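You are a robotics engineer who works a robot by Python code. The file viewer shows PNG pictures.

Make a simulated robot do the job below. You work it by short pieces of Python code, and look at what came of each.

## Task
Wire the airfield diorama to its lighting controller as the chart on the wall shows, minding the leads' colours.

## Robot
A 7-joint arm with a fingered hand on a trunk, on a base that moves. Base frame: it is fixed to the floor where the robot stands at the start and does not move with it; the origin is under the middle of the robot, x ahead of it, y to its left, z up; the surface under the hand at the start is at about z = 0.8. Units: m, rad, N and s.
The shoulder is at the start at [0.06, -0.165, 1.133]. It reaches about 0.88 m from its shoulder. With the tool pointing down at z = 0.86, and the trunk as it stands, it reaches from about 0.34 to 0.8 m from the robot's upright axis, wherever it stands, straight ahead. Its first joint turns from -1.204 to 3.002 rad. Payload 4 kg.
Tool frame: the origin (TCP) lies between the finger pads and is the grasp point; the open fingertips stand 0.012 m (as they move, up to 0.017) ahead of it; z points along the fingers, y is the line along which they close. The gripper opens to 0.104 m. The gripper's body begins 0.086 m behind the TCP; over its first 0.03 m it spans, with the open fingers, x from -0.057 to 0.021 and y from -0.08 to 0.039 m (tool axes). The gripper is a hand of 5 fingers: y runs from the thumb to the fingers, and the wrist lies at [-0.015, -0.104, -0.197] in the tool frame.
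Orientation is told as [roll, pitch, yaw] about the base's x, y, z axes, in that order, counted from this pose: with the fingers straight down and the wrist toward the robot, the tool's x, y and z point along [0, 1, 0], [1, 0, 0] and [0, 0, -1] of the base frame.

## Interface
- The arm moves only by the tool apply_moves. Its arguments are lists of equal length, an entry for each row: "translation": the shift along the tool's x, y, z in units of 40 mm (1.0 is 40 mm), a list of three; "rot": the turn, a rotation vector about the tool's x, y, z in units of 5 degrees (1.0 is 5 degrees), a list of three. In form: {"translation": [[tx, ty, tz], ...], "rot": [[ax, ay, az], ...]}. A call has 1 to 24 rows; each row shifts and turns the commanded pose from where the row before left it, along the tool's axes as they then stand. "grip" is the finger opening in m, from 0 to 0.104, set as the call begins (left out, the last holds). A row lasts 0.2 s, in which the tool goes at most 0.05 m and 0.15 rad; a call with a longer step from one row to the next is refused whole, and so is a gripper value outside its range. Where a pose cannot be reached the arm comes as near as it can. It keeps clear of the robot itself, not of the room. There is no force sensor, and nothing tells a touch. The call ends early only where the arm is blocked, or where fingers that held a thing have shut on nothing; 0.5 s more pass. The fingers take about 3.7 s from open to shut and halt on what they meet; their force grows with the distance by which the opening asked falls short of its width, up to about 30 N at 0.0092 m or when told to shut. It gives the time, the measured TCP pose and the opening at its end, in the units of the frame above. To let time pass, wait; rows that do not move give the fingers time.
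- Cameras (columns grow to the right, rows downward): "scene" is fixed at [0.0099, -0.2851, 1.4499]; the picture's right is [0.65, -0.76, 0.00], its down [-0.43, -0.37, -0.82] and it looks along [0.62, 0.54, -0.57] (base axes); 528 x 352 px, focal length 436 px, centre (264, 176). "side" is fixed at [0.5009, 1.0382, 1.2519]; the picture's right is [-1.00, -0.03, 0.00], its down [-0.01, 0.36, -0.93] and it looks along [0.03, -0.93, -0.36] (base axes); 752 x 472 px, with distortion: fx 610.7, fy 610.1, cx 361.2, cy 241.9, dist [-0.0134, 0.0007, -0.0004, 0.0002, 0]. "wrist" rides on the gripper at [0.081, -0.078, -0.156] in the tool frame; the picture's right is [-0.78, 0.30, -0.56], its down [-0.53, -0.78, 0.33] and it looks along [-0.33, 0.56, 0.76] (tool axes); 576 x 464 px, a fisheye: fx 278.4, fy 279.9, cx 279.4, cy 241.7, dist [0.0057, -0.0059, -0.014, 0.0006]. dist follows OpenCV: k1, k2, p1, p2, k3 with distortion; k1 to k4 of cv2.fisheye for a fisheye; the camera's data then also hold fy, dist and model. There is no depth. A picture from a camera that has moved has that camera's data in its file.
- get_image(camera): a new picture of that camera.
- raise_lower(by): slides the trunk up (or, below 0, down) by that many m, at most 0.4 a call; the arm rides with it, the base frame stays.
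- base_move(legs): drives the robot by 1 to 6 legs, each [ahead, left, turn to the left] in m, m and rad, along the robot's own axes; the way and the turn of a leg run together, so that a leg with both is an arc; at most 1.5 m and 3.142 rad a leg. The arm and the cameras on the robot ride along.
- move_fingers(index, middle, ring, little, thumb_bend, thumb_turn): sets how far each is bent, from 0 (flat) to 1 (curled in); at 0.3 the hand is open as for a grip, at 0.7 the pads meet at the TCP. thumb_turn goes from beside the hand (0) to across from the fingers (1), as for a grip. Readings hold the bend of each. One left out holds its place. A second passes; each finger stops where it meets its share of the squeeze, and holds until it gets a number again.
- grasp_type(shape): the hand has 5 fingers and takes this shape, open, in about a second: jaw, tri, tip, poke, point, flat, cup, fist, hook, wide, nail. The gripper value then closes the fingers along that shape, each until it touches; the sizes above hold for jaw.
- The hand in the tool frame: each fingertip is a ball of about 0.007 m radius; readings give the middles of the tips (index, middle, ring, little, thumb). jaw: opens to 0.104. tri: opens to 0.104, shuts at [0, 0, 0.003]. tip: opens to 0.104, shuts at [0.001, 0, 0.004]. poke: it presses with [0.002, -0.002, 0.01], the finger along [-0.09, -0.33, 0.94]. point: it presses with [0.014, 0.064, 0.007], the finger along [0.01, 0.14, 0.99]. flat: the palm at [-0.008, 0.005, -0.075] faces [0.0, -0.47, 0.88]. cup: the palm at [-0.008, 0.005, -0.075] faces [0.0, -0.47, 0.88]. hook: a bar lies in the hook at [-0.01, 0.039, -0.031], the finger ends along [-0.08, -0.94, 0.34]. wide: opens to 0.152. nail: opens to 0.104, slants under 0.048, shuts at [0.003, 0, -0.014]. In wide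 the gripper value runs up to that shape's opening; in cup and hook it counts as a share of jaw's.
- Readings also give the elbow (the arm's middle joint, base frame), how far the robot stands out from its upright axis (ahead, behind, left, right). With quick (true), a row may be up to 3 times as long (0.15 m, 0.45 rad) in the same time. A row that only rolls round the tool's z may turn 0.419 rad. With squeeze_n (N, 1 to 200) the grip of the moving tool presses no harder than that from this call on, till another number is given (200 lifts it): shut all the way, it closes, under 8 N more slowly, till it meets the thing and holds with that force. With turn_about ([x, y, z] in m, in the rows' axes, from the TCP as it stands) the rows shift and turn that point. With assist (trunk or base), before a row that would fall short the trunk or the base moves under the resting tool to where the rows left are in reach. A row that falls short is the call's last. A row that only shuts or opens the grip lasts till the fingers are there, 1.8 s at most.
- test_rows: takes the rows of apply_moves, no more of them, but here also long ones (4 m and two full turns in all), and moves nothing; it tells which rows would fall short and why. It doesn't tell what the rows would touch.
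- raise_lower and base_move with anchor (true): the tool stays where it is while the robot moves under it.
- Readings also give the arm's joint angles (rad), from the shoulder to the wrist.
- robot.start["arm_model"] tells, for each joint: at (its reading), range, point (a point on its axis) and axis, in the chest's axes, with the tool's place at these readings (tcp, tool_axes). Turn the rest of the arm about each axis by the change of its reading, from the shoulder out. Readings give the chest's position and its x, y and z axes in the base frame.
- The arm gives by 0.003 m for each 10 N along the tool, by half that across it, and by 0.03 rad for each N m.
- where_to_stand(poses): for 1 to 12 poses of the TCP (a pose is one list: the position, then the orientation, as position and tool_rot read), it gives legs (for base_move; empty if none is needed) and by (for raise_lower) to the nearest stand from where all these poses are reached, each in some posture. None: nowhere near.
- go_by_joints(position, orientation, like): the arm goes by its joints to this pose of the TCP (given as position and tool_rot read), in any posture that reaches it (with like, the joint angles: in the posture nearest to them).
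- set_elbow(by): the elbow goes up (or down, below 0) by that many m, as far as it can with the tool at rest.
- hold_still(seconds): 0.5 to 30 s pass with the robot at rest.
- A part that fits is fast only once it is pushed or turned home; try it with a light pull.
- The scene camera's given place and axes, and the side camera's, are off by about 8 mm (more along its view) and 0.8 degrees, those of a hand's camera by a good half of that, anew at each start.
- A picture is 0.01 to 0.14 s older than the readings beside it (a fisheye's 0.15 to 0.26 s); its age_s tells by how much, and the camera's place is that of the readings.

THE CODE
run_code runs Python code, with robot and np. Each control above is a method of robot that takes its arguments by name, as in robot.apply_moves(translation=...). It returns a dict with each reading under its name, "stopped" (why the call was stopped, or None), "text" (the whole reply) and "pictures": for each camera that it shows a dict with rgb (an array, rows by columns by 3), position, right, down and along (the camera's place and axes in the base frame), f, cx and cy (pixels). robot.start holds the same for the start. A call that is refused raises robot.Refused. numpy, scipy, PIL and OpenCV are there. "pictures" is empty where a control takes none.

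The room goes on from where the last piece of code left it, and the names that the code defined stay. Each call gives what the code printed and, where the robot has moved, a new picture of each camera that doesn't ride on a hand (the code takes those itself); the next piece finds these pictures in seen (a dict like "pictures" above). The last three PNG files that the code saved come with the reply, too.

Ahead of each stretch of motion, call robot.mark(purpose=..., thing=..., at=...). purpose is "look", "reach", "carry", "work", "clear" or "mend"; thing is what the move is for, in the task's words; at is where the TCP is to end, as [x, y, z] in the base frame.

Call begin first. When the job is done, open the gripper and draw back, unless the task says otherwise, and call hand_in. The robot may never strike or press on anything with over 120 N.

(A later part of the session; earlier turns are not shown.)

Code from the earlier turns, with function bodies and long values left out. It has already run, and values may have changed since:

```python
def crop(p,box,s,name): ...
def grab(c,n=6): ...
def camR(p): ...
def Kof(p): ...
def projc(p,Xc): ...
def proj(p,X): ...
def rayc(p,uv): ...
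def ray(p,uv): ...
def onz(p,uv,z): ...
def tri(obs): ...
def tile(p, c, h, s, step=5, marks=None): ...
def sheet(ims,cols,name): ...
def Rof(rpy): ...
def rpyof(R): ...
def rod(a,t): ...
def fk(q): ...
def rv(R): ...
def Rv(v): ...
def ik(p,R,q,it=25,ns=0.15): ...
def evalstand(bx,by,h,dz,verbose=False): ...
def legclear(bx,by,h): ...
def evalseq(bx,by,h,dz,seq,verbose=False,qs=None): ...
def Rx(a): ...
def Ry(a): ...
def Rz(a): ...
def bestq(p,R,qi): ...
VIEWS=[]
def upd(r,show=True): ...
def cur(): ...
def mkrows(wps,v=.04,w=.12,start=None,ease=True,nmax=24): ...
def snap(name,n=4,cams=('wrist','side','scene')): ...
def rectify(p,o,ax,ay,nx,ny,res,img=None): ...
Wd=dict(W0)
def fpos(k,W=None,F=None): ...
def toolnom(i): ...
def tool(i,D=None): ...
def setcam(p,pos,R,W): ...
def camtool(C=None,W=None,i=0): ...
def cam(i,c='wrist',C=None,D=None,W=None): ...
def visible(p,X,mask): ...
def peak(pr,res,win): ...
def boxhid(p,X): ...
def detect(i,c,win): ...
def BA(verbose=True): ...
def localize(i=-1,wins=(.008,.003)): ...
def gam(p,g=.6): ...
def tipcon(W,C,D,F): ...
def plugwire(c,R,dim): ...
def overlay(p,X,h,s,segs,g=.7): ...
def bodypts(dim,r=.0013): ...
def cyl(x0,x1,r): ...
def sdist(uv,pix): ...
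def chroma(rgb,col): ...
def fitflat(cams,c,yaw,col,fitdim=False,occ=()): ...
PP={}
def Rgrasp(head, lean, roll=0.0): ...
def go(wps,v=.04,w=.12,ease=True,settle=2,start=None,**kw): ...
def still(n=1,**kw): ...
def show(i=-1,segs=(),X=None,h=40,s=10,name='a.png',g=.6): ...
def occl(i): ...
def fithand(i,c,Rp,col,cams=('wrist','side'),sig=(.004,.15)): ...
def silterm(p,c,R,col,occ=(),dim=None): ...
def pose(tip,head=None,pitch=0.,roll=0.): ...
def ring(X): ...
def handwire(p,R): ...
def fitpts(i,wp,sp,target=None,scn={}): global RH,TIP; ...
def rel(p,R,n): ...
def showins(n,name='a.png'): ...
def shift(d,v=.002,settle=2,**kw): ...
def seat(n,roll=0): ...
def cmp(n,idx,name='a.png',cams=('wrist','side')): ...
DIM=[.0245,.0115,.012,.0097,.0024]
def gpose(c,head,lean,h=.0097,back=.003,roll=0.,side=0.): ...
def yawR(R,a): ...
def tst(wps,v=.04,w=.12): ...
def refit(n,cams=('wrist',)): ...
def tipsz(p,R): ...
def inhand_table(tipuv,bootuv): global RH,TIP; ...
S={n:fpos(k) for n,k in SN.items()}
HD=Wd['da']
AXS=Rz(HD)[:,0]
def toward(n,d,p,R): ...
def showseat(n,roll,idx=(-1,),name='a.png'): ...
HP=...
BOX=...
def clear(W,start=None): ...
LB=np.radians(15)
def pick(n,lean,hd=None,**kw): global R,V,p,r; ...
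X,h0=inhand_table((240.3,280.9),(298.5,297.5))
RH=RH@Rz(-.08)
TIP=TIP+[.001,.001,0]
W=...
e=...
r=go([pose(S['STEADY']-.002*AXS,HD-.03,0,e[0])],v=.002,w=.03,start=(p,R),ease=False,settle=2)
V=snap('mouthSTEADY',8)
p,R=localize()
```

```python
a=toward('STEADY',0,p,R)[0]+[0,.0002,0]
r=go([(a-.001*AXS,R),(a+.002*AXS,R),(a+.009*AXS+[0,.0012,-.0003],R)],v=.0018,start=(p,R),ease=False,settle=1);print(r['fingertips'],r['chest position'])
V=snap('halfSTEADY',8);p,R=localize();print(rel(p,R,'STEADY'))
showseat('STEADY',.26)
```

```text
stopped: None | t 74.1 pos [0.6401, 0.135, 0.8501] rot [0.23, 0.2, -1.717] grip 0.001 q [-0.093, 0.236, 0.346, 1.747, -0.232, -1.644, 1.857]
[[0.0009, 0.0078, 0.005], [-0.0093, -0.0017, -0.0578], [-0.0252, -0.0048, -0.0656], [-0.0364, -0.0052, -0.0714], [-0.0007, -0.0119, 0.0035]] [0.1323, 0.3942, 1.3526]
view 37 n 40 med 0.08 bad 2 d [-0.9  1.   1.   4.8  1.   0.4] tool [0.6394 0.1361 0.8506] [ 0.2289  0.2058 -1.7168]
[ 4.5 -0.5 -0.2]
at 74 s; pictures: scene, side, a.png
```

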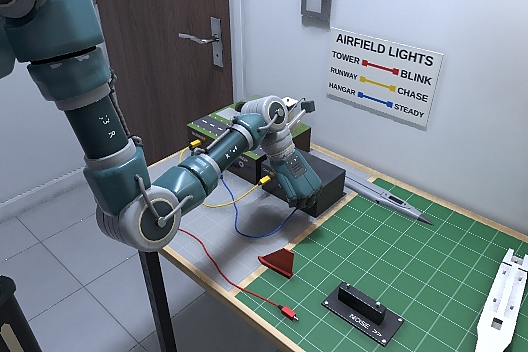

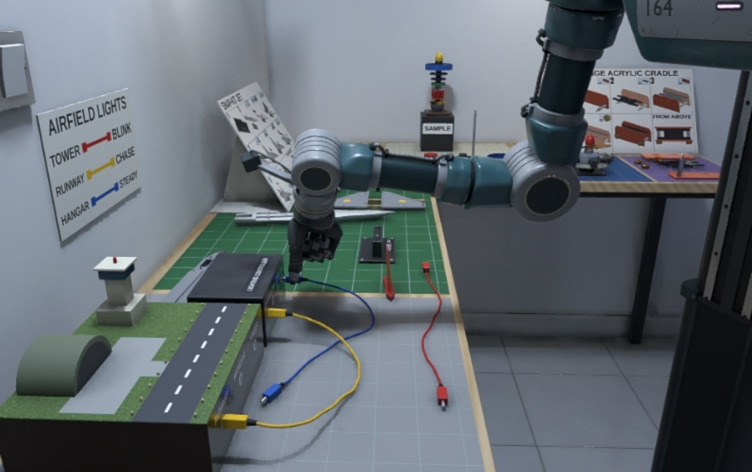

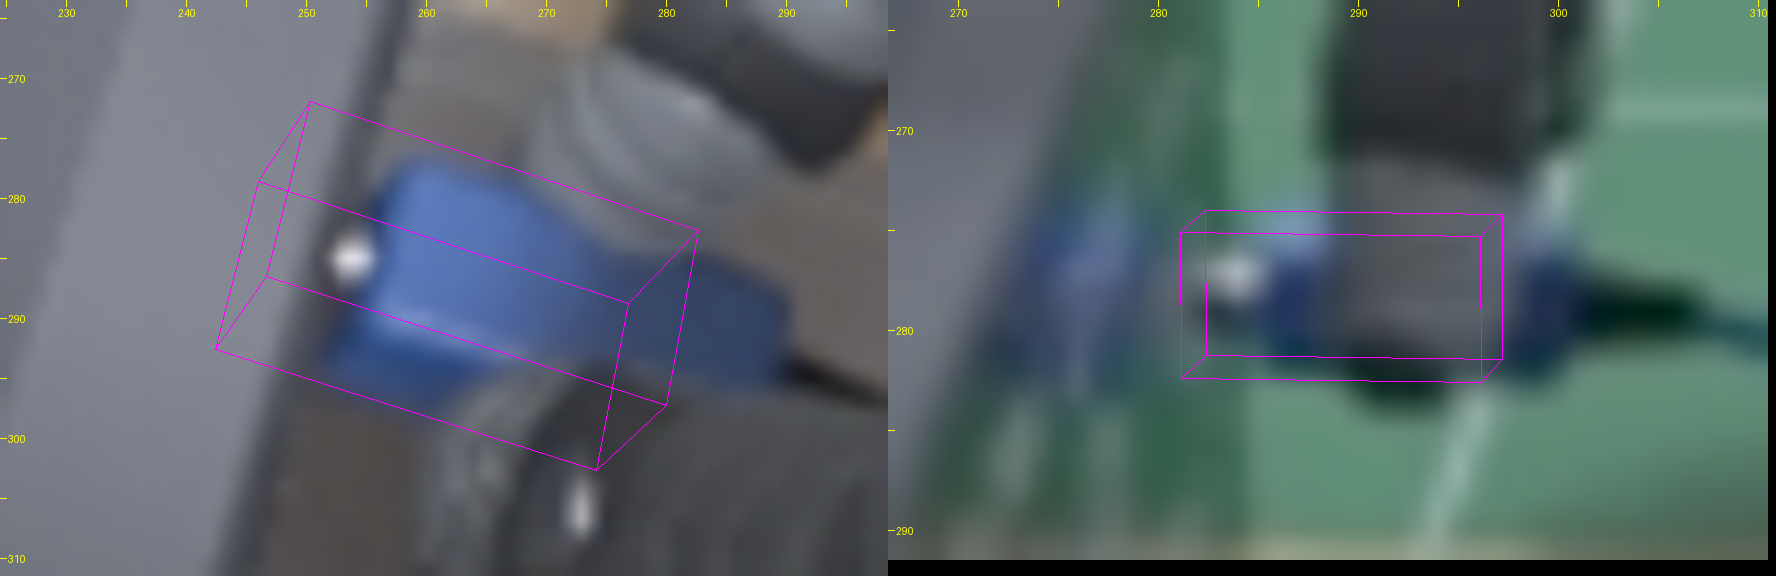

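```python
r=shift(.012*AXS+[0,.0008,0],v=.002);print(r['fingertips'],r['chest position'])
V=snap('inSTEADY',8);p,R=localize();print(rel(p,R,'STEADY'))
showseat('STEADY',.26)
```

```text
stopped: None | t 76.0 pos [0.6483, 0.1364, 0.8509] rot [0.225, 0.201, -1.72] grip 0.0012 q [-0.061, 0.243, 0.342, 1.716, -0.236, -1.649, 1.852]
[[0.0007, 0.0091, 0.0048], [-0.0093, -0.0017, -0.0578], [-0.0252, -0.0048, -0.0656], [-0.0364, -0.0052, -0.0714], [-0.0026, -0.0103, 0.0012]] [0.131, 0.3932, 1.3534]
view 38 n 39 med 0.11 bad 0 d [-0.1  0.1  0.1 -1.  -0.  -0.2] tool [0.6477 0.1364 0.8508] [ 0.2245  0.2001 -1.7204]
[12.7 -0.  -0.1]
at 76 s; pictures: scene, side, a.png
```

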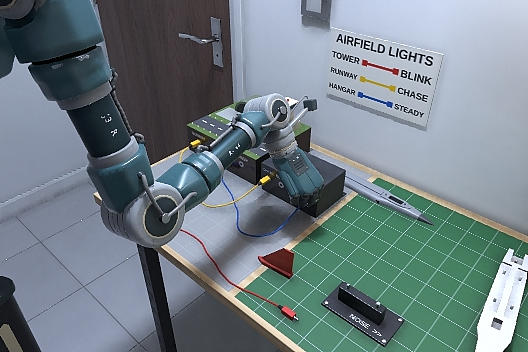

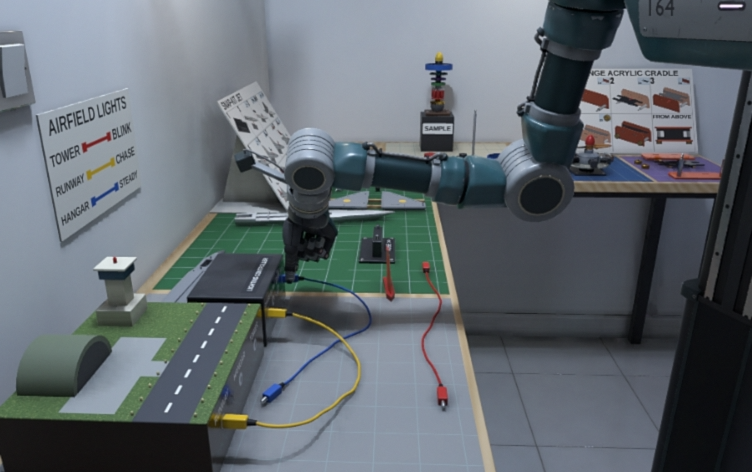

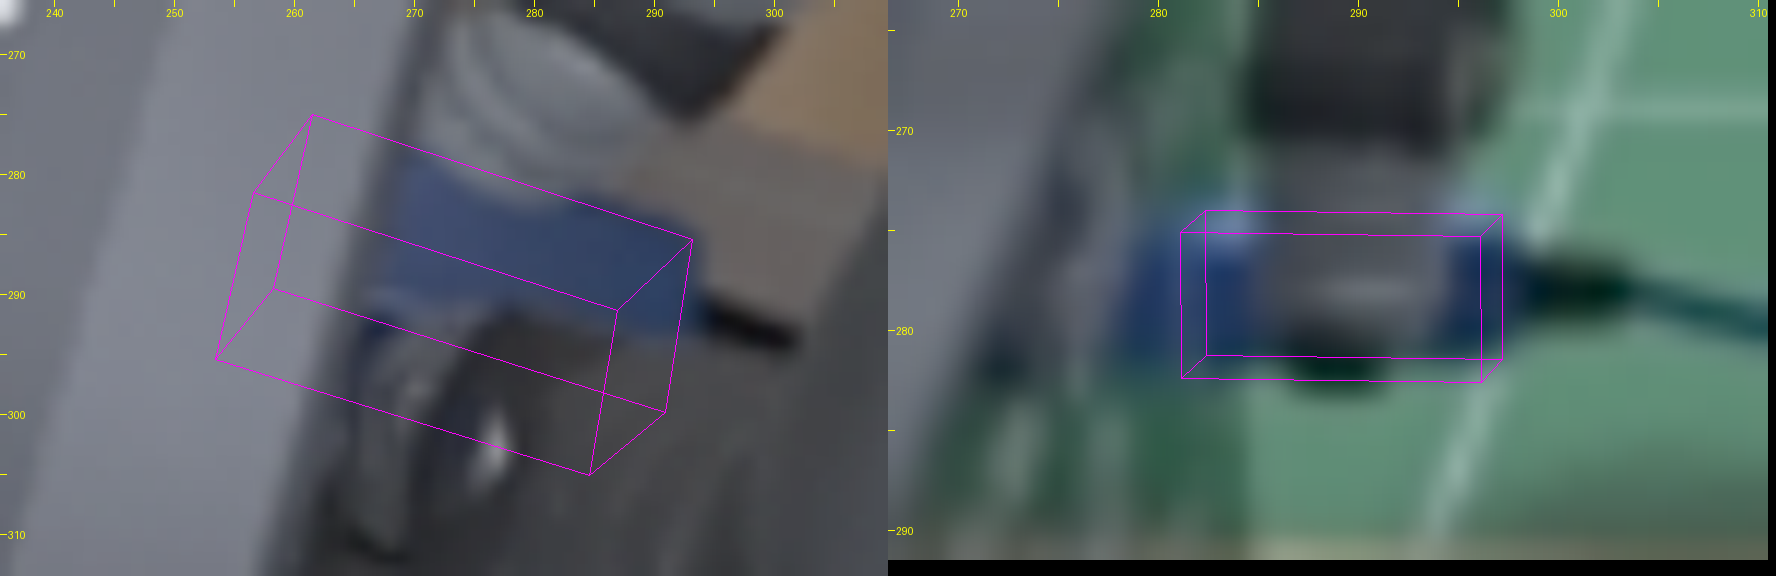

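```python
r=shift(-.0125*AXS+[0,-.0015,0],v=.003);print(r['fingertips'],r['chest position'])
V=snap('pullSTEADY',8);p,R=localize();print(rel(p,R,'STEADY'))
showseat('STEADY',.26,(-2,-1))
c=onz(cam(-1,'side'),(272,391.5),Wd['zt']+.006)
x,e=fitflat([cam(-1,'side')],c,1.1,'B');print(x,e)
c=np.r_[x[:2],Wd['zt']+.006];PP['BL']=(c,x[2])
overlay(cam(-1,'side'),c,25,16,plugwire(c,Rz(x[2]),DIM)).save('b.png')
```

```text
stopped: None | t 77.5 pos [0.6453, 0.1375, 0.852] rot [0.233, 0.199, -1.711] grip 0.0012 q [-0.086, 0.232, 0.346, 1.747, -0.237, -1.642, 1.852]
[[0.0007, 0.0091, 0.0048], [-0.0093, -0.0017, -0.0578], [-0.0252, -0.0048, -0.0656], [-0.0364, -0.0052, -0.0714], [-0.0005, -0.0113, 0.0031]] [0.1344, 0.3943, 1.3528]
view 39 n 39 med 0.08 bad 2 d [ 0.8 -0.1 -0.   2.   0.6 -1.1] tool [0.6452 0.1375 0.8513] [ 0.2331  0.2019 -1.7132]
[10.3  1.1  0.6]
[0.6362 0.4009 1.0967] 0.078
at 78 s; pictures: scene, side, a.png, b.png
```

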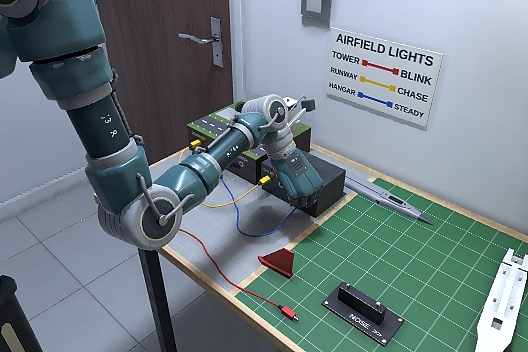

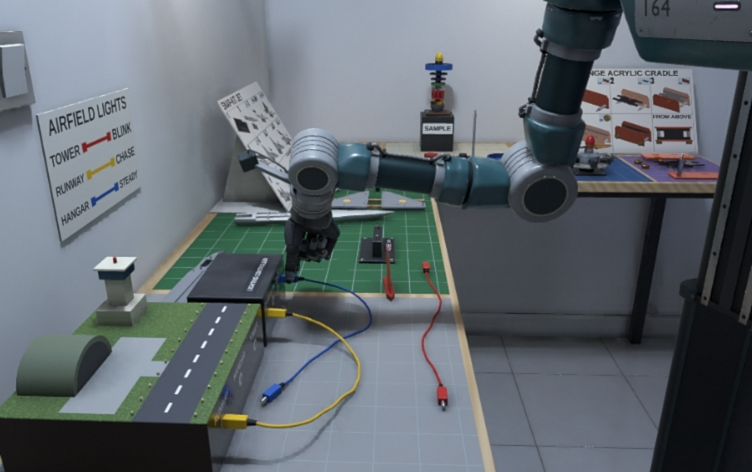

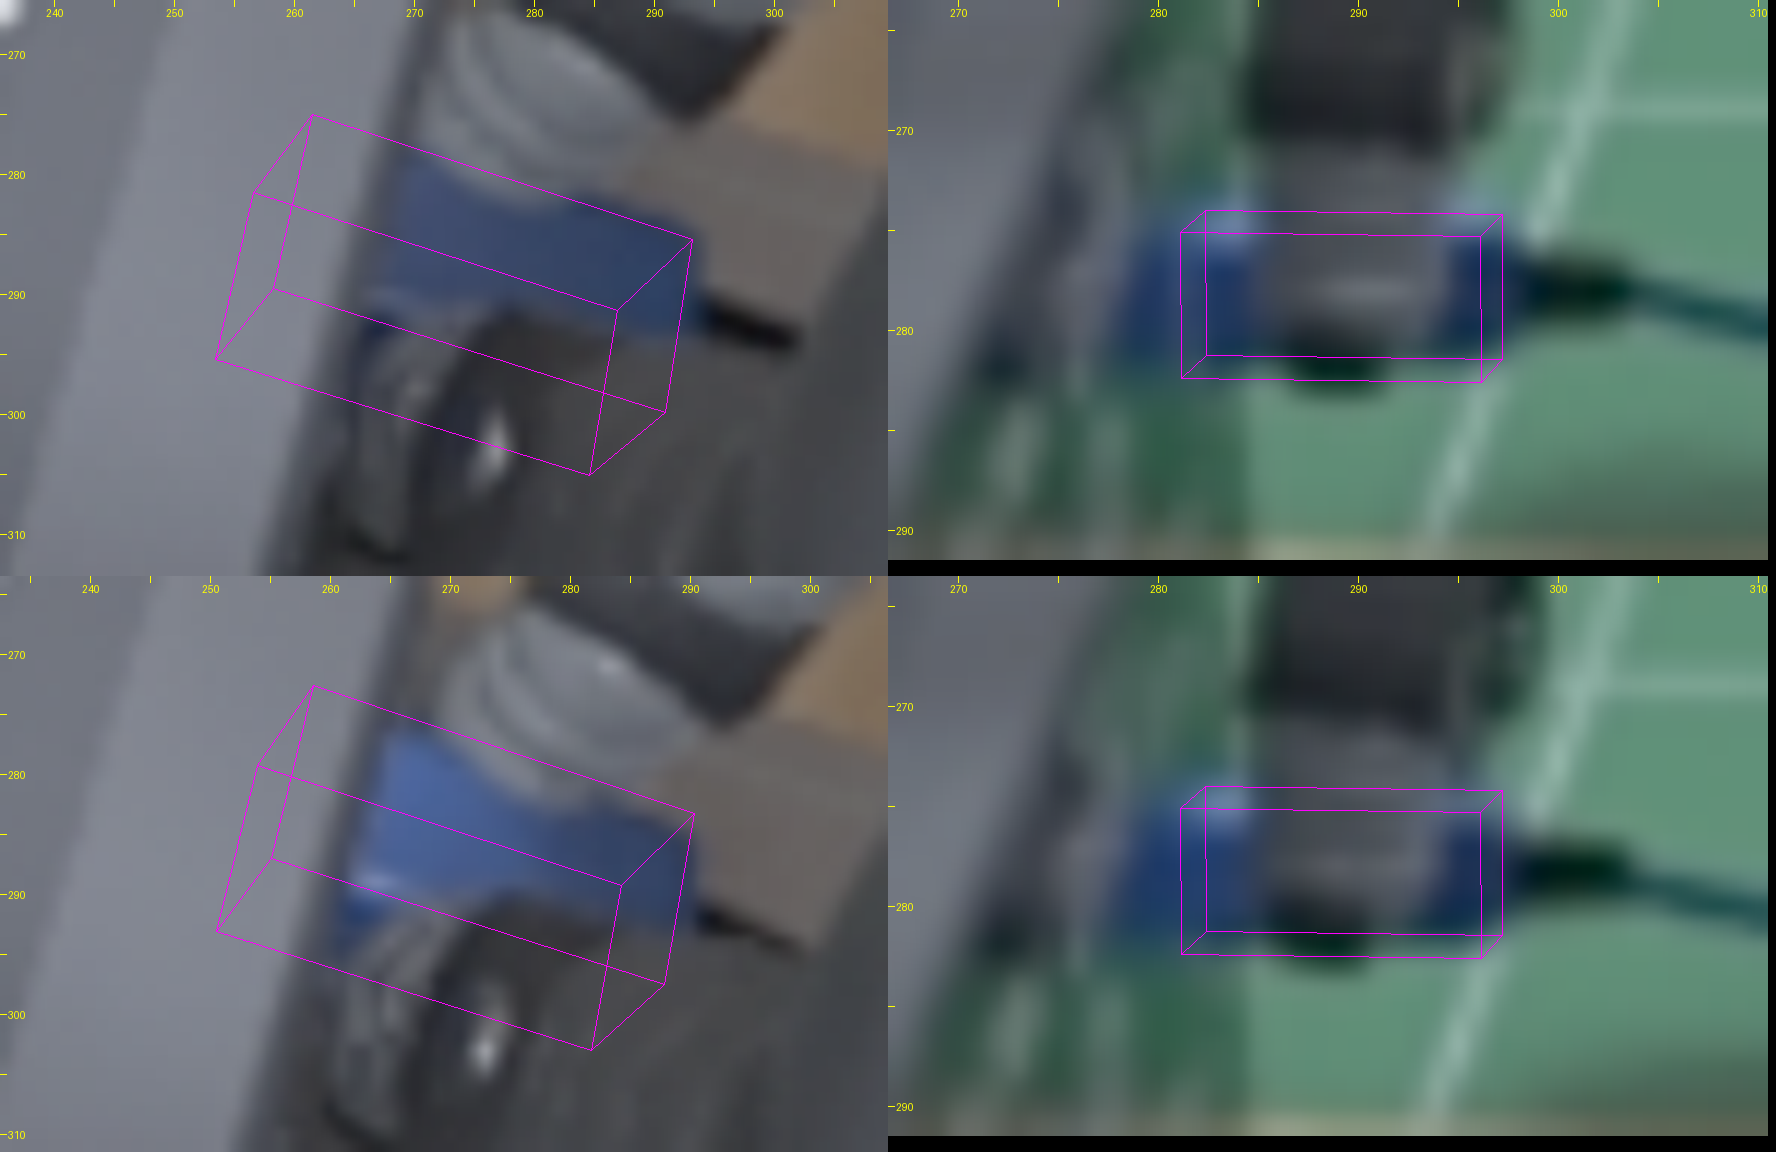

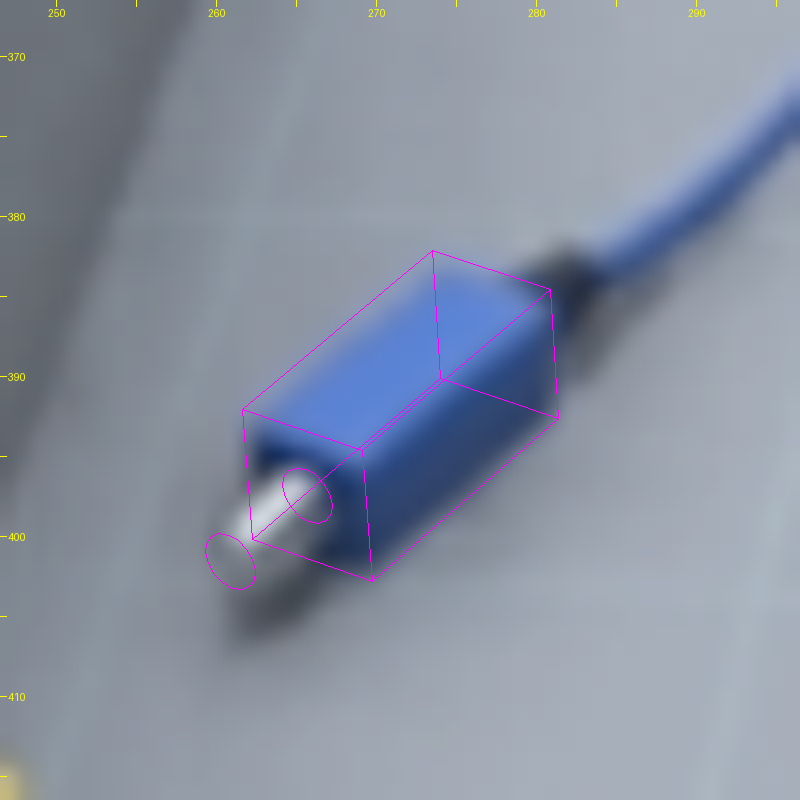

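```python
robot.mark(purpose='clear',thing='blue lead, right plug',at=(p+[-.012,-.005,.035]).tolist())
r=still(grip=.022);print(r['fingertips'])
V=snap('relSTEADY',6);p,R=localize();showseat('STEADY',.26)
t=np.linspace(0,2*np.pi,12,endpoint=False)
HP=np.r_[HP[[i for i,h in enumerate(HP) if not(abs(h[0]-.005)<1e-6 or abs(h[0]-.002)<1e-6)]],[(x,y+.0075*np.cos(a),z+.0075*np.sin(a),0) for x,y,z in[(.0126,.0355,-.0333),(.009,.0275,-.009)] for a in t]]
BOX['dio']=([.6665,.30,.7],[.88,.56,.88]);BOX['ychase']=([.57,.25,.83],[.665,.272,.853]);BOX['yrun']=([.58,.495,.83],[.668,.517,.853])
c,hd=PP['BL'];LL=np.radians(33);hB=.98
g=gpose(c,hB,LL,.028,back=.004,side=.006,roll=-.08);g2=gpose(c,hB,LL,.0085,back=.004,side=.003,roll=-.025)
W=[(p+[-.012,-.005,.035],R),([.615,.26,.905],Rgrasp(.45,.42,.08)),(g[0]+[-.008,-.005,.04],Rgrasp(hB-.05,LL,-.06)),g]
tst(W+[g2],v=.035,w=.12);clear(W+[g2])
tst(W+[g2,g,([.63,.429,.85],Rgrasp(-.15,LL,.2)),([.665,.429,.85],Rgrasp(-.15,LL,.2))],v=.05,w=.2)
```

```text
stopped: None | t 79.1 pos [0.6442, 0.1369, 0.8506] rot [0.232, 0.201, -1.716] grip 0.0216 q [-0.086, 0.234, 0.347, 1.749, -0.237, -1.644, 1.852]
[[-0.0001, 0.0188, 0.0035], [-0.009, -0.0039, -0.0496], [-0.0253, -0.0056, -0.0566], [-0.0355, -0.0081, -0.0632], [0.0, -0.0185, 0.0028]]
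view 40 n 38 med 0.06 bad 1 d [ 0.8 -0.1  1.3 -0.8 -1.2  0.6] tool [0.6438 0.1367 0.8518] [ 0.2338  0.201  -1.715 ]
14 every row is in reach
{'dio': 0.005, 'ctl': 0.008, 'fin': 0.077, 'fin2': 0.088, 'fin3': 0.101, 'nose': 0.149, 'ychase': 0.027, 'yrun': 0.076}
16 every row is in reach
at 79 s; pictures: scene, side, a.png
```

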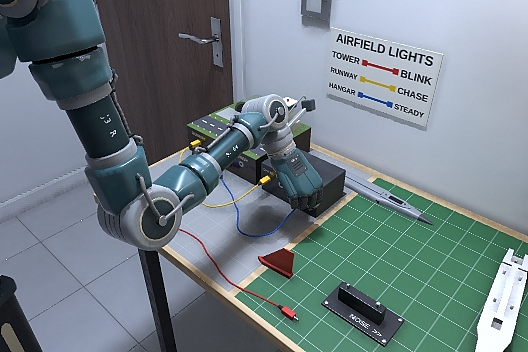

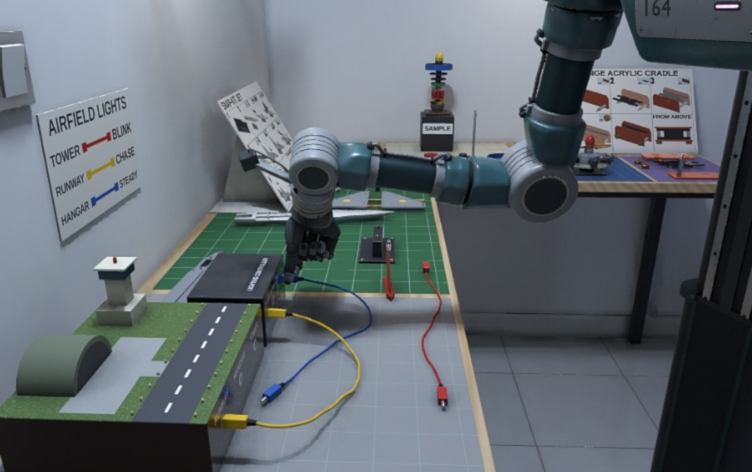

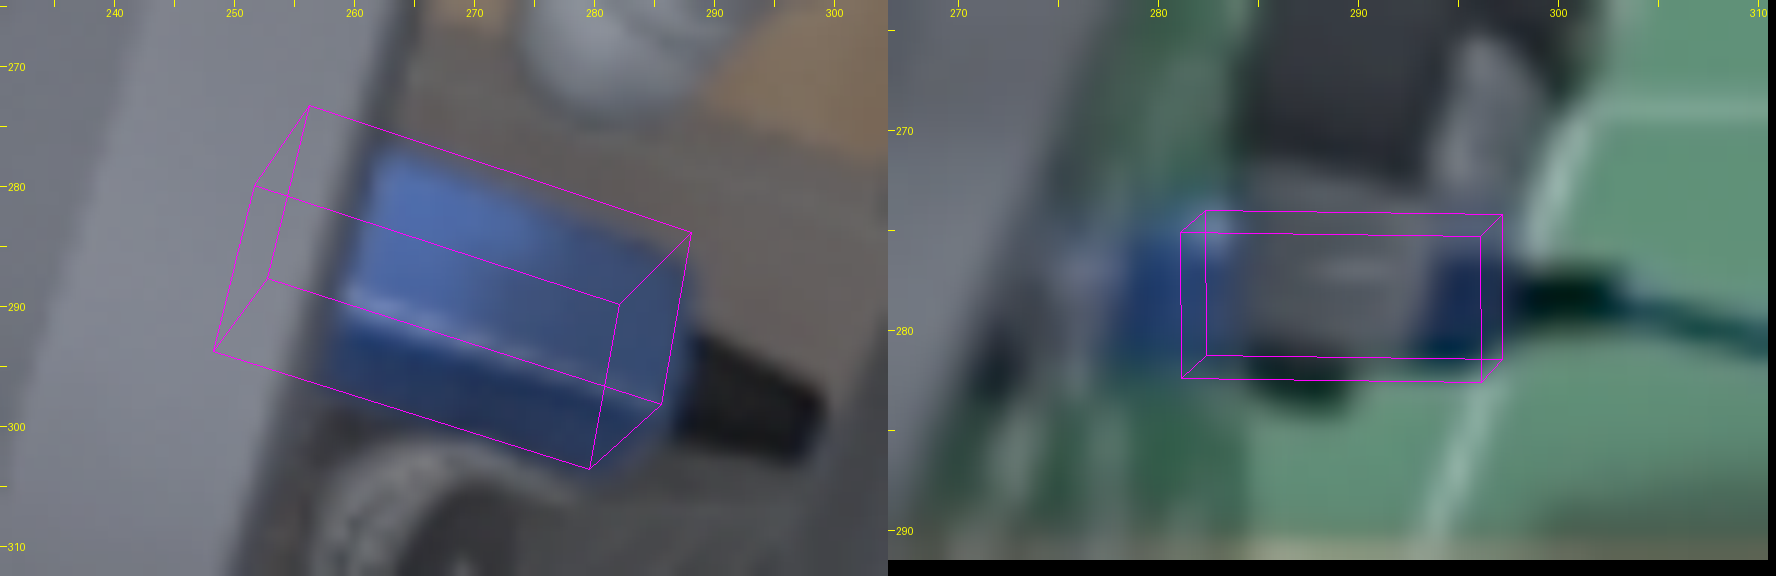

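```python
robot.mark(purpose='reach',thing='blue lead, left plug',at=g2[0].tolist())
r=go(W,v=.03,w=.11,start=(p,R),settle=3)
V=snap('overBL',6);p,R=localize()
c,hd=refit('BL');print(tipsz(p,R))
crop(V['wrist'],(0,0,576,464),2,'b.png')
tile(gam(cam(-1,'side'),.6),(290,360),(70,60),8).save('c.png')
```

```text
stopped: None | t 82.8 pos [0.6291, 0.3995, 0.8312] rot [0.573, -0.077, -0.592] grip 0.0214 q [-0.26, 0.267, -0.269, 1.803, -0.56, -0.869, 1.789]
view 41 n 26 med 0.12 bad 0 d [-1.   0.3 -1.1  1.3 -0.5 -0.9] tool [0.6283 0.3999 0.83  ] [ 0.5736 -0.0778 -0.5937]
BL [0.6367 0.4012 1.1302] 0.124 moved [0.0006 0.0003]
[[0.6444 0.3916 0.0289]
 [0.614  0.4114 0.0264]]
at 83 s; pictures: scene, side, a.png, b.png, c.png
```

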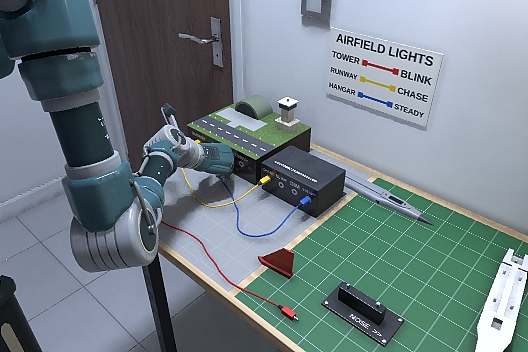

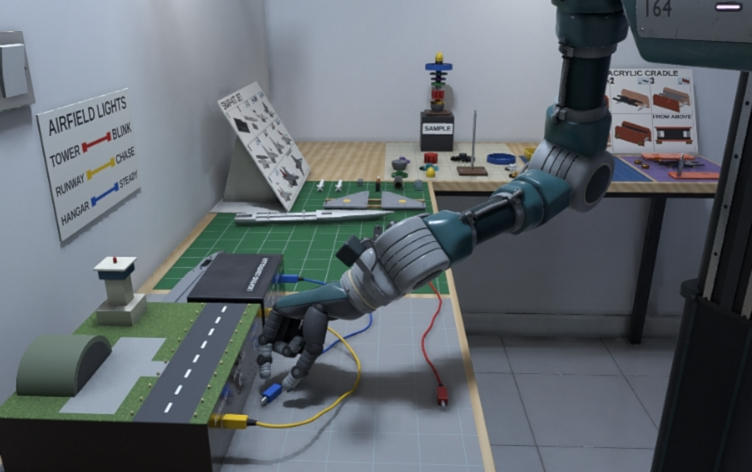

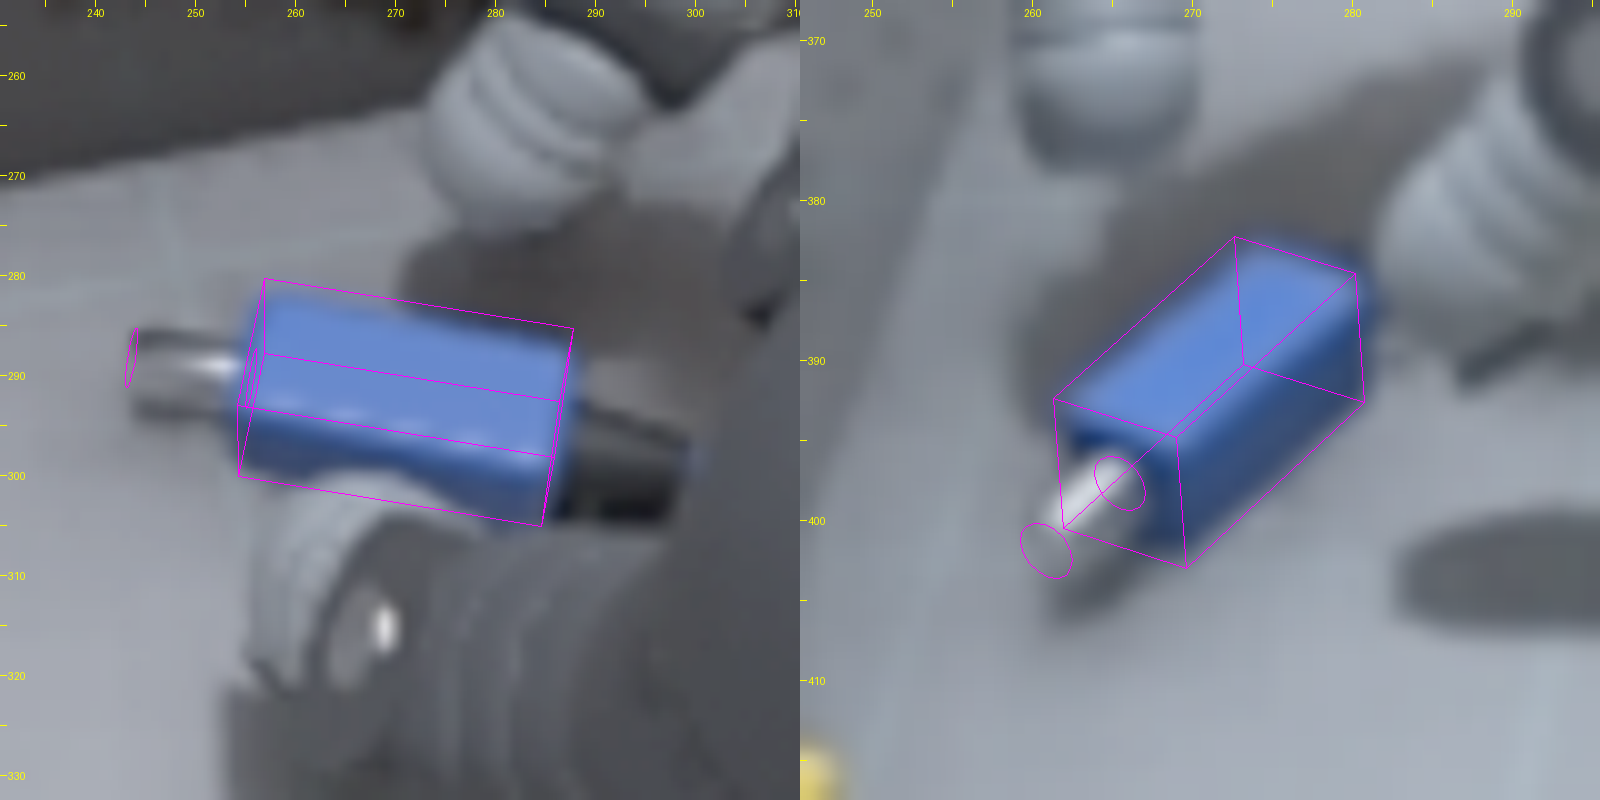

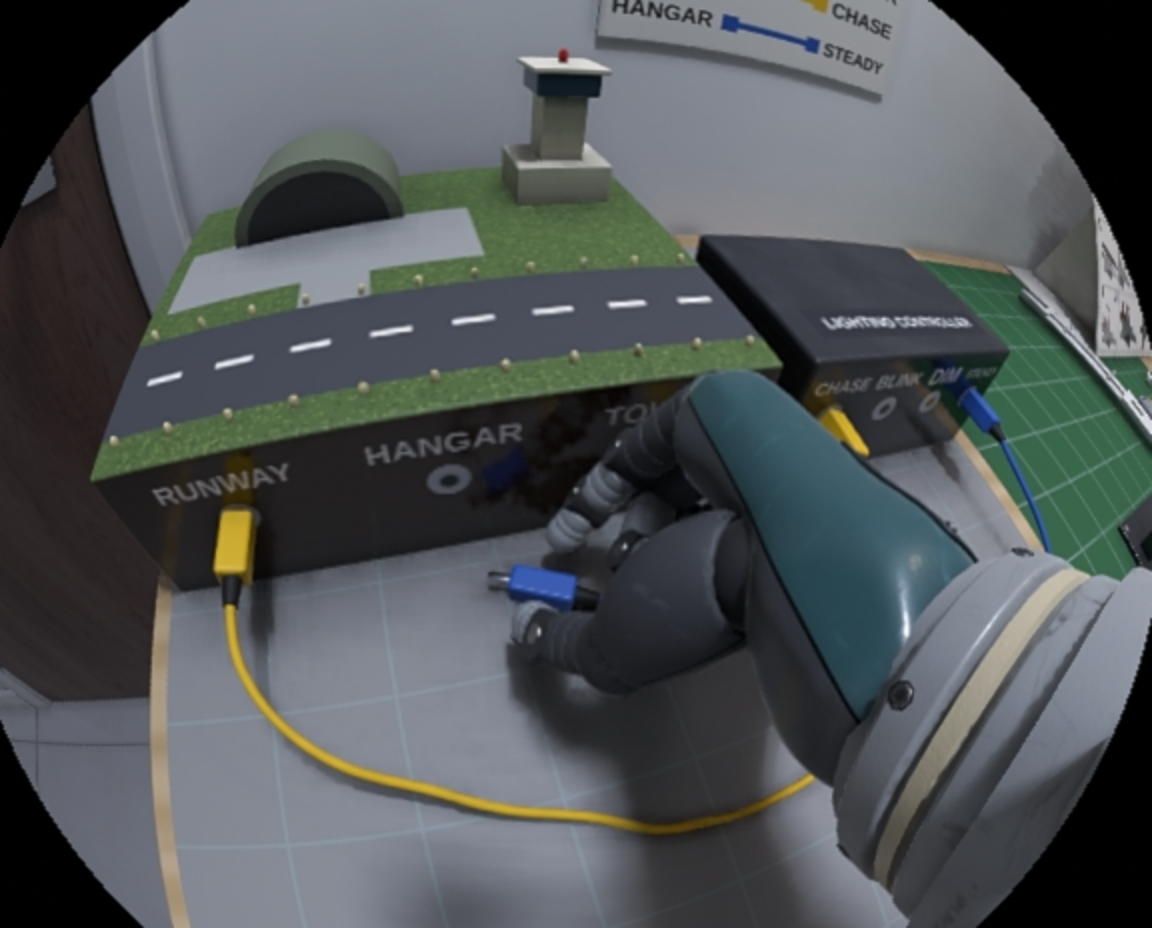

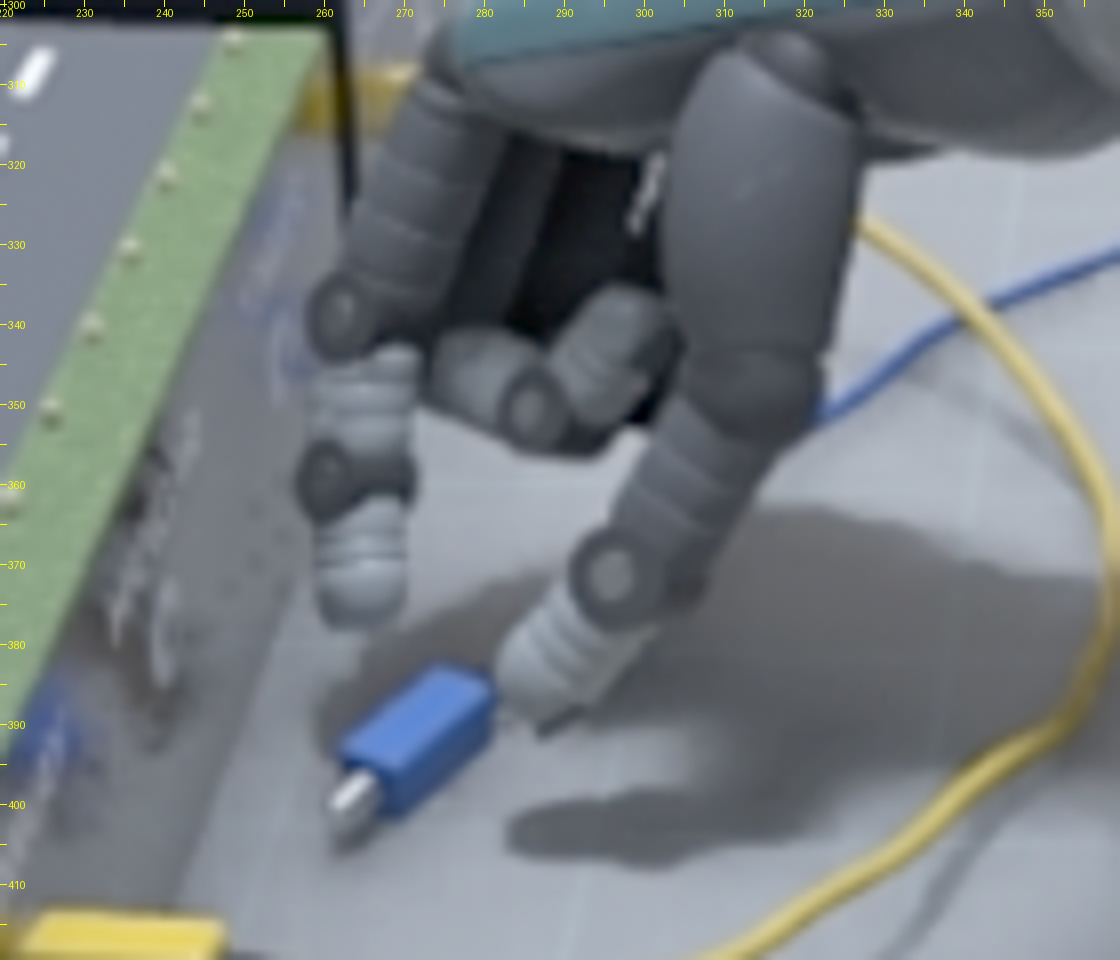

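```python
c=np.array([.6364,.4011,c[2]]);PP['BL']=(c,1.12);hB=1.04
W=[gpose(c,hB,LL,.021,back=.004,side=.0025,roll=-.04),gpose(c,hB,LL,.0085,back=.004,side=.0025,roll=-.025)]
clear(W,(p,R))
r=go(W,v=.005,w=.04,start=(p,R),settle=2)
V=snap('atBL',6);p,R=localize();print(tipsz(p,R));show()
```

```text
{'dio': 0.003, 'ctl': 0.041, 'fin': 0.221, 'fin2': 0.207, 'fin3': 0.197, 'nose': 0.34, 'ychase': 0.026, 'yrun': 0.076}
stopped: None | t 84.9 pos [0.629, 0.3973, 0.8125] rot [0.583, -0.026, -0.528] grip 0.0217 q [-0.248, 0.326, -0.271, 1.752, -0.436, -0.784, 1.758]
view 42 n 23 med 0.1 bad 0 d [ 0.6  0.3  0.1 -3.2  1.1 -4.3] tool [0.63   0.3967 0.8127] [ 0.5788 -0.027  -0.5314]
[[0.6465 0.3895 0.0108]
 [0.6152 0.4081 0.011 ]]
at 85 s; pictures: scene, side, a.png
```

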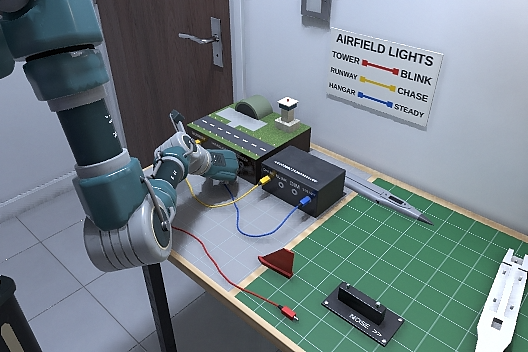

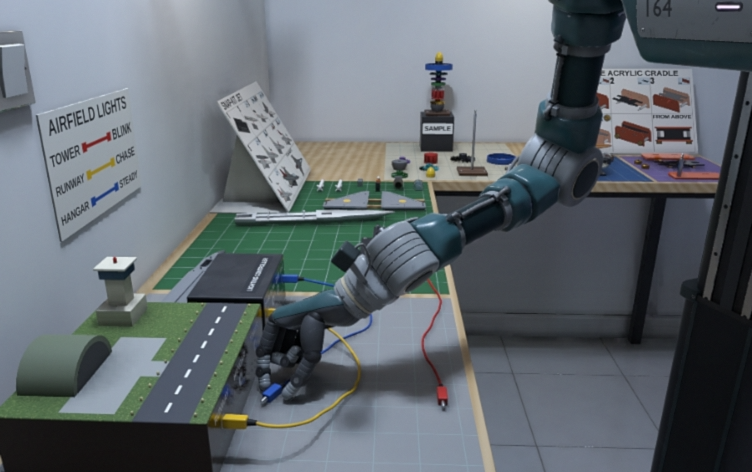

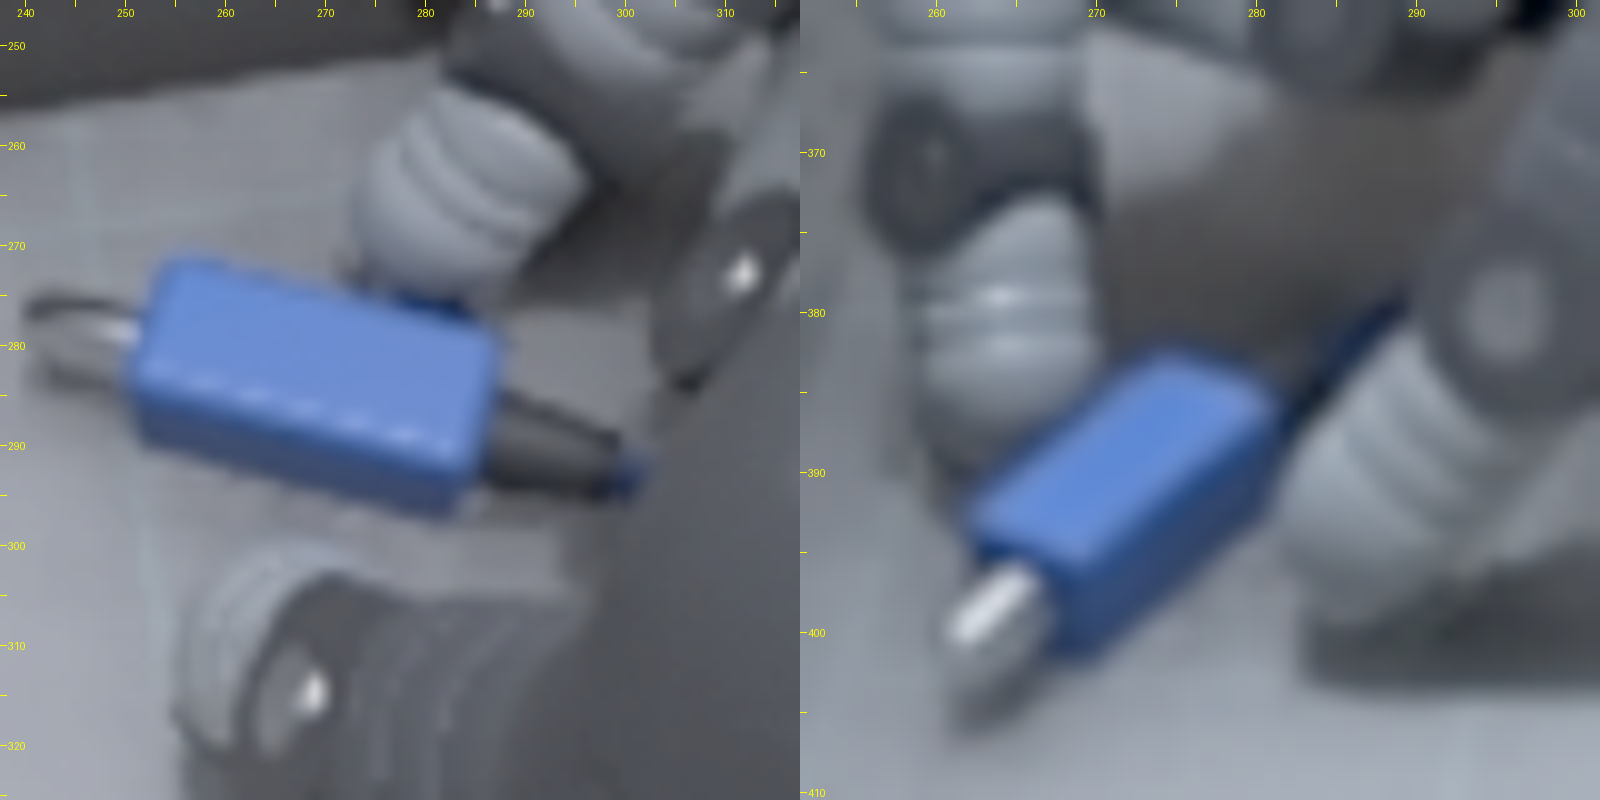

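```python
r=shift([0,0,-.0012],settle=0)
r=still(grip=0.);print(r['fingertips'])
V=snap('gripBL',6);p,R=localize();print(tipsz(p,R));show()
```

```text
stopped: None | t 85.5 pos [0.6291, 0.3975, 0.8126] rot [0.584, -0.025, -0.527] grip 0.022 q [-0.248, 0.325, -0.271, 1.751, -0.436, -0.78, 1.758]
stopped: None | t 87.1 pos [0.6307, 0.3971, 0.8104] rot [0.584, -0.025, -0.528] grip 0.0035 q [-0.248, 0.325, -0.271, 1.747, -0.44, -0.78, 1.759]
[[0.0012, 0.0083, 0.0037], [-0.0079, -0.0024, -0.0532], [-0.0244, -0.0067, -0.0613], [-0.0357, -0.0081, -0.0665], [0.0018, -0.0123, 0.0036]]
view 43 n 23 med 0.12 bad 0 d [-0.4  0.2  0.9  0.2 -0.7  0.7] tool [0.63   0.3974 0.8115] [ 0.584  -0.0257 -0.5269]
[[0.6387 0.3958 0.0096]
 [0.6212 0.4066 0.0095]]
at 87 s; pictures: scene, side, a.png
```

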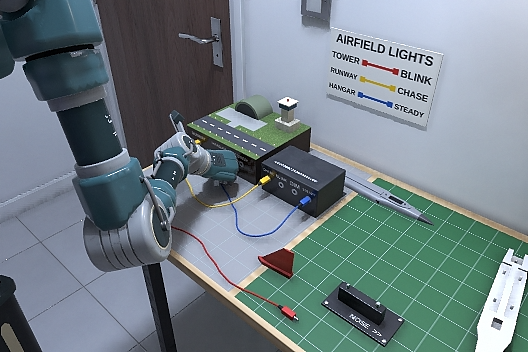

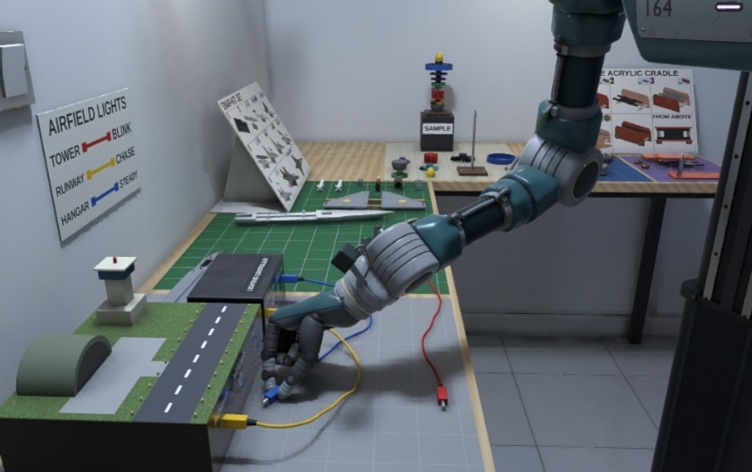

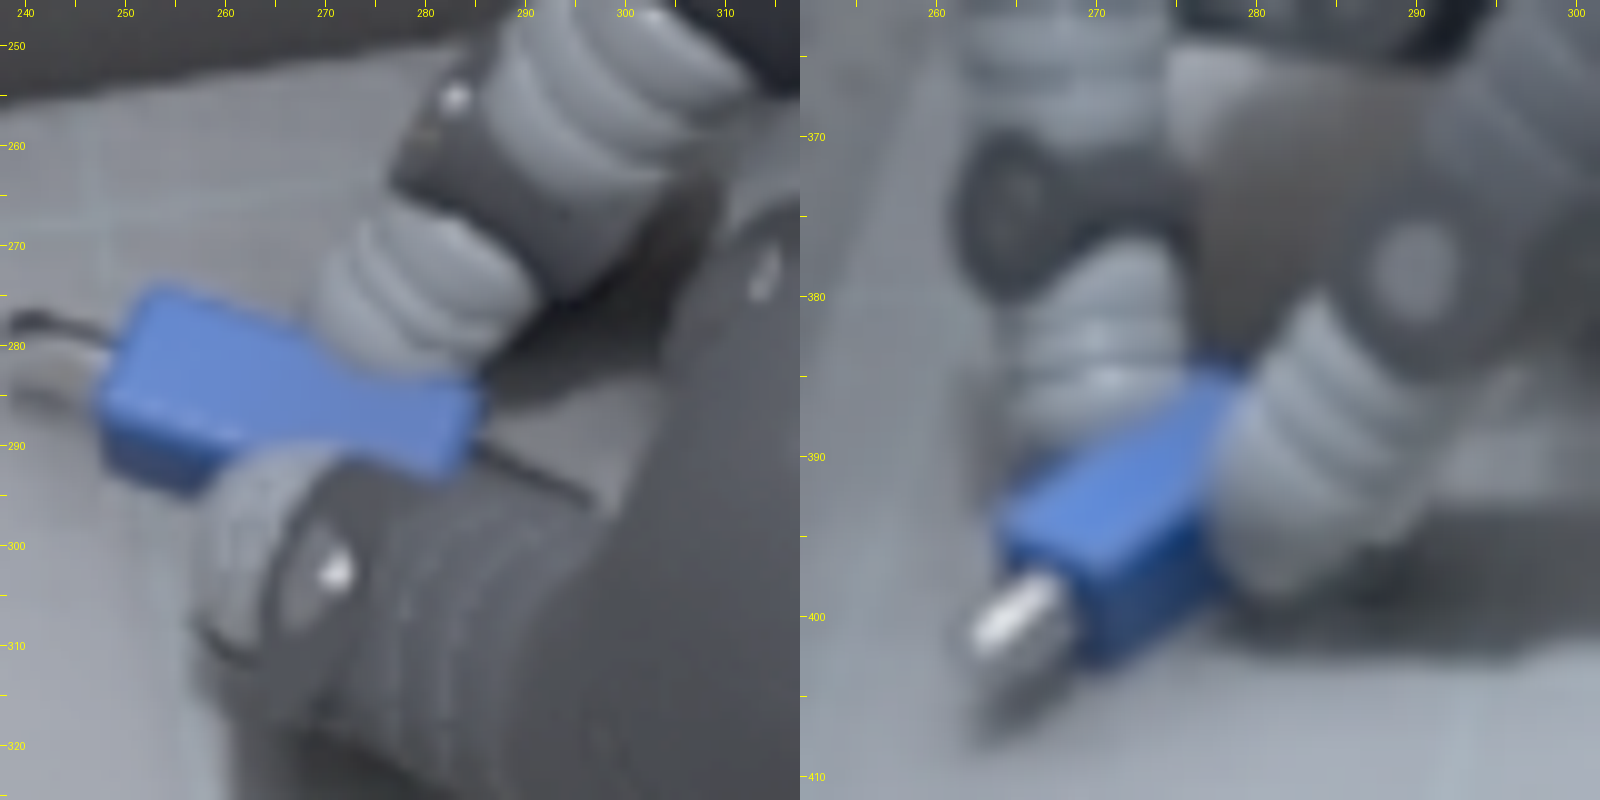

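```python
X,h0=inhand_table((237.8,280.2),(296.5,297.5))
W=[pose(X+[-.005,.004,.018],h0-.1,0,.03),pose([.636,.428,.843],.45,0,.12),pose([.646,.43,.845],.05,0,.16),pose(S['HANGAR']-.007*AXS,None,0,.16)]
clear(W,(p,R))
if tst(W,v=.012,w=.11):
    robot.mark(purpose='carry',thing='blue lead, left plug to HANGAR',at=W[-1][0].tolist())
    r=go(W,v=.012,w=.11,start=(p,R),settle=3);print(r['fingertips'])
    V=snap('preHANGAR',8);V['used']=['HANGAR','RUNWAY','CHASE','STEADY'];p,R=localize();print(rel(p,R,'HANGAR'))
    showins('HANGAR');crop(V['wrist'],(0,0,576,464),2,'b.png')
```

```text
len 0.044624015023328766 head 1.0516873114803929 [ 0.0217 -0.0019  0.0212] [ 0.8343 -0.0078  0.5512]
{'dio': 0.006, 'ctl': 0.045, 'fin': 0.224, 'fin2': 0.21, 'fin3': 0.2, 'nose': 0.343, 'ychase': 0.027, 'yrun': 0.031}
13 every row is in reach
stopped: None | t 90.4 pos [0.6306, 0.4269, 0.8506] rot [0.576, 0.129, -1.605] grip 0.0046 q [0.065, 0.005, -0.394, 1.592, -0.709, -1.707, 2.541]
[[0.0012, 0.0083, 0.0037], [-0.008, -0.0015, -0.058], [-0.025, -0.0036, -0.0656], [-0.0369, -0.0054, -0.07], [0.0051, -0.0124, 0.0026]]
view 44 n 31 med 0.09 bad 1 d [-0.4 -0.3 -0.5  0.  -0.3 -1.5] tool [0.6296 0.427  0.8491] [ 0.5754  0.1297 -1.6058]
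[-7.2 -1.  -1.3]
at 91 s; pictures: scene, side, a.png, b.png
```

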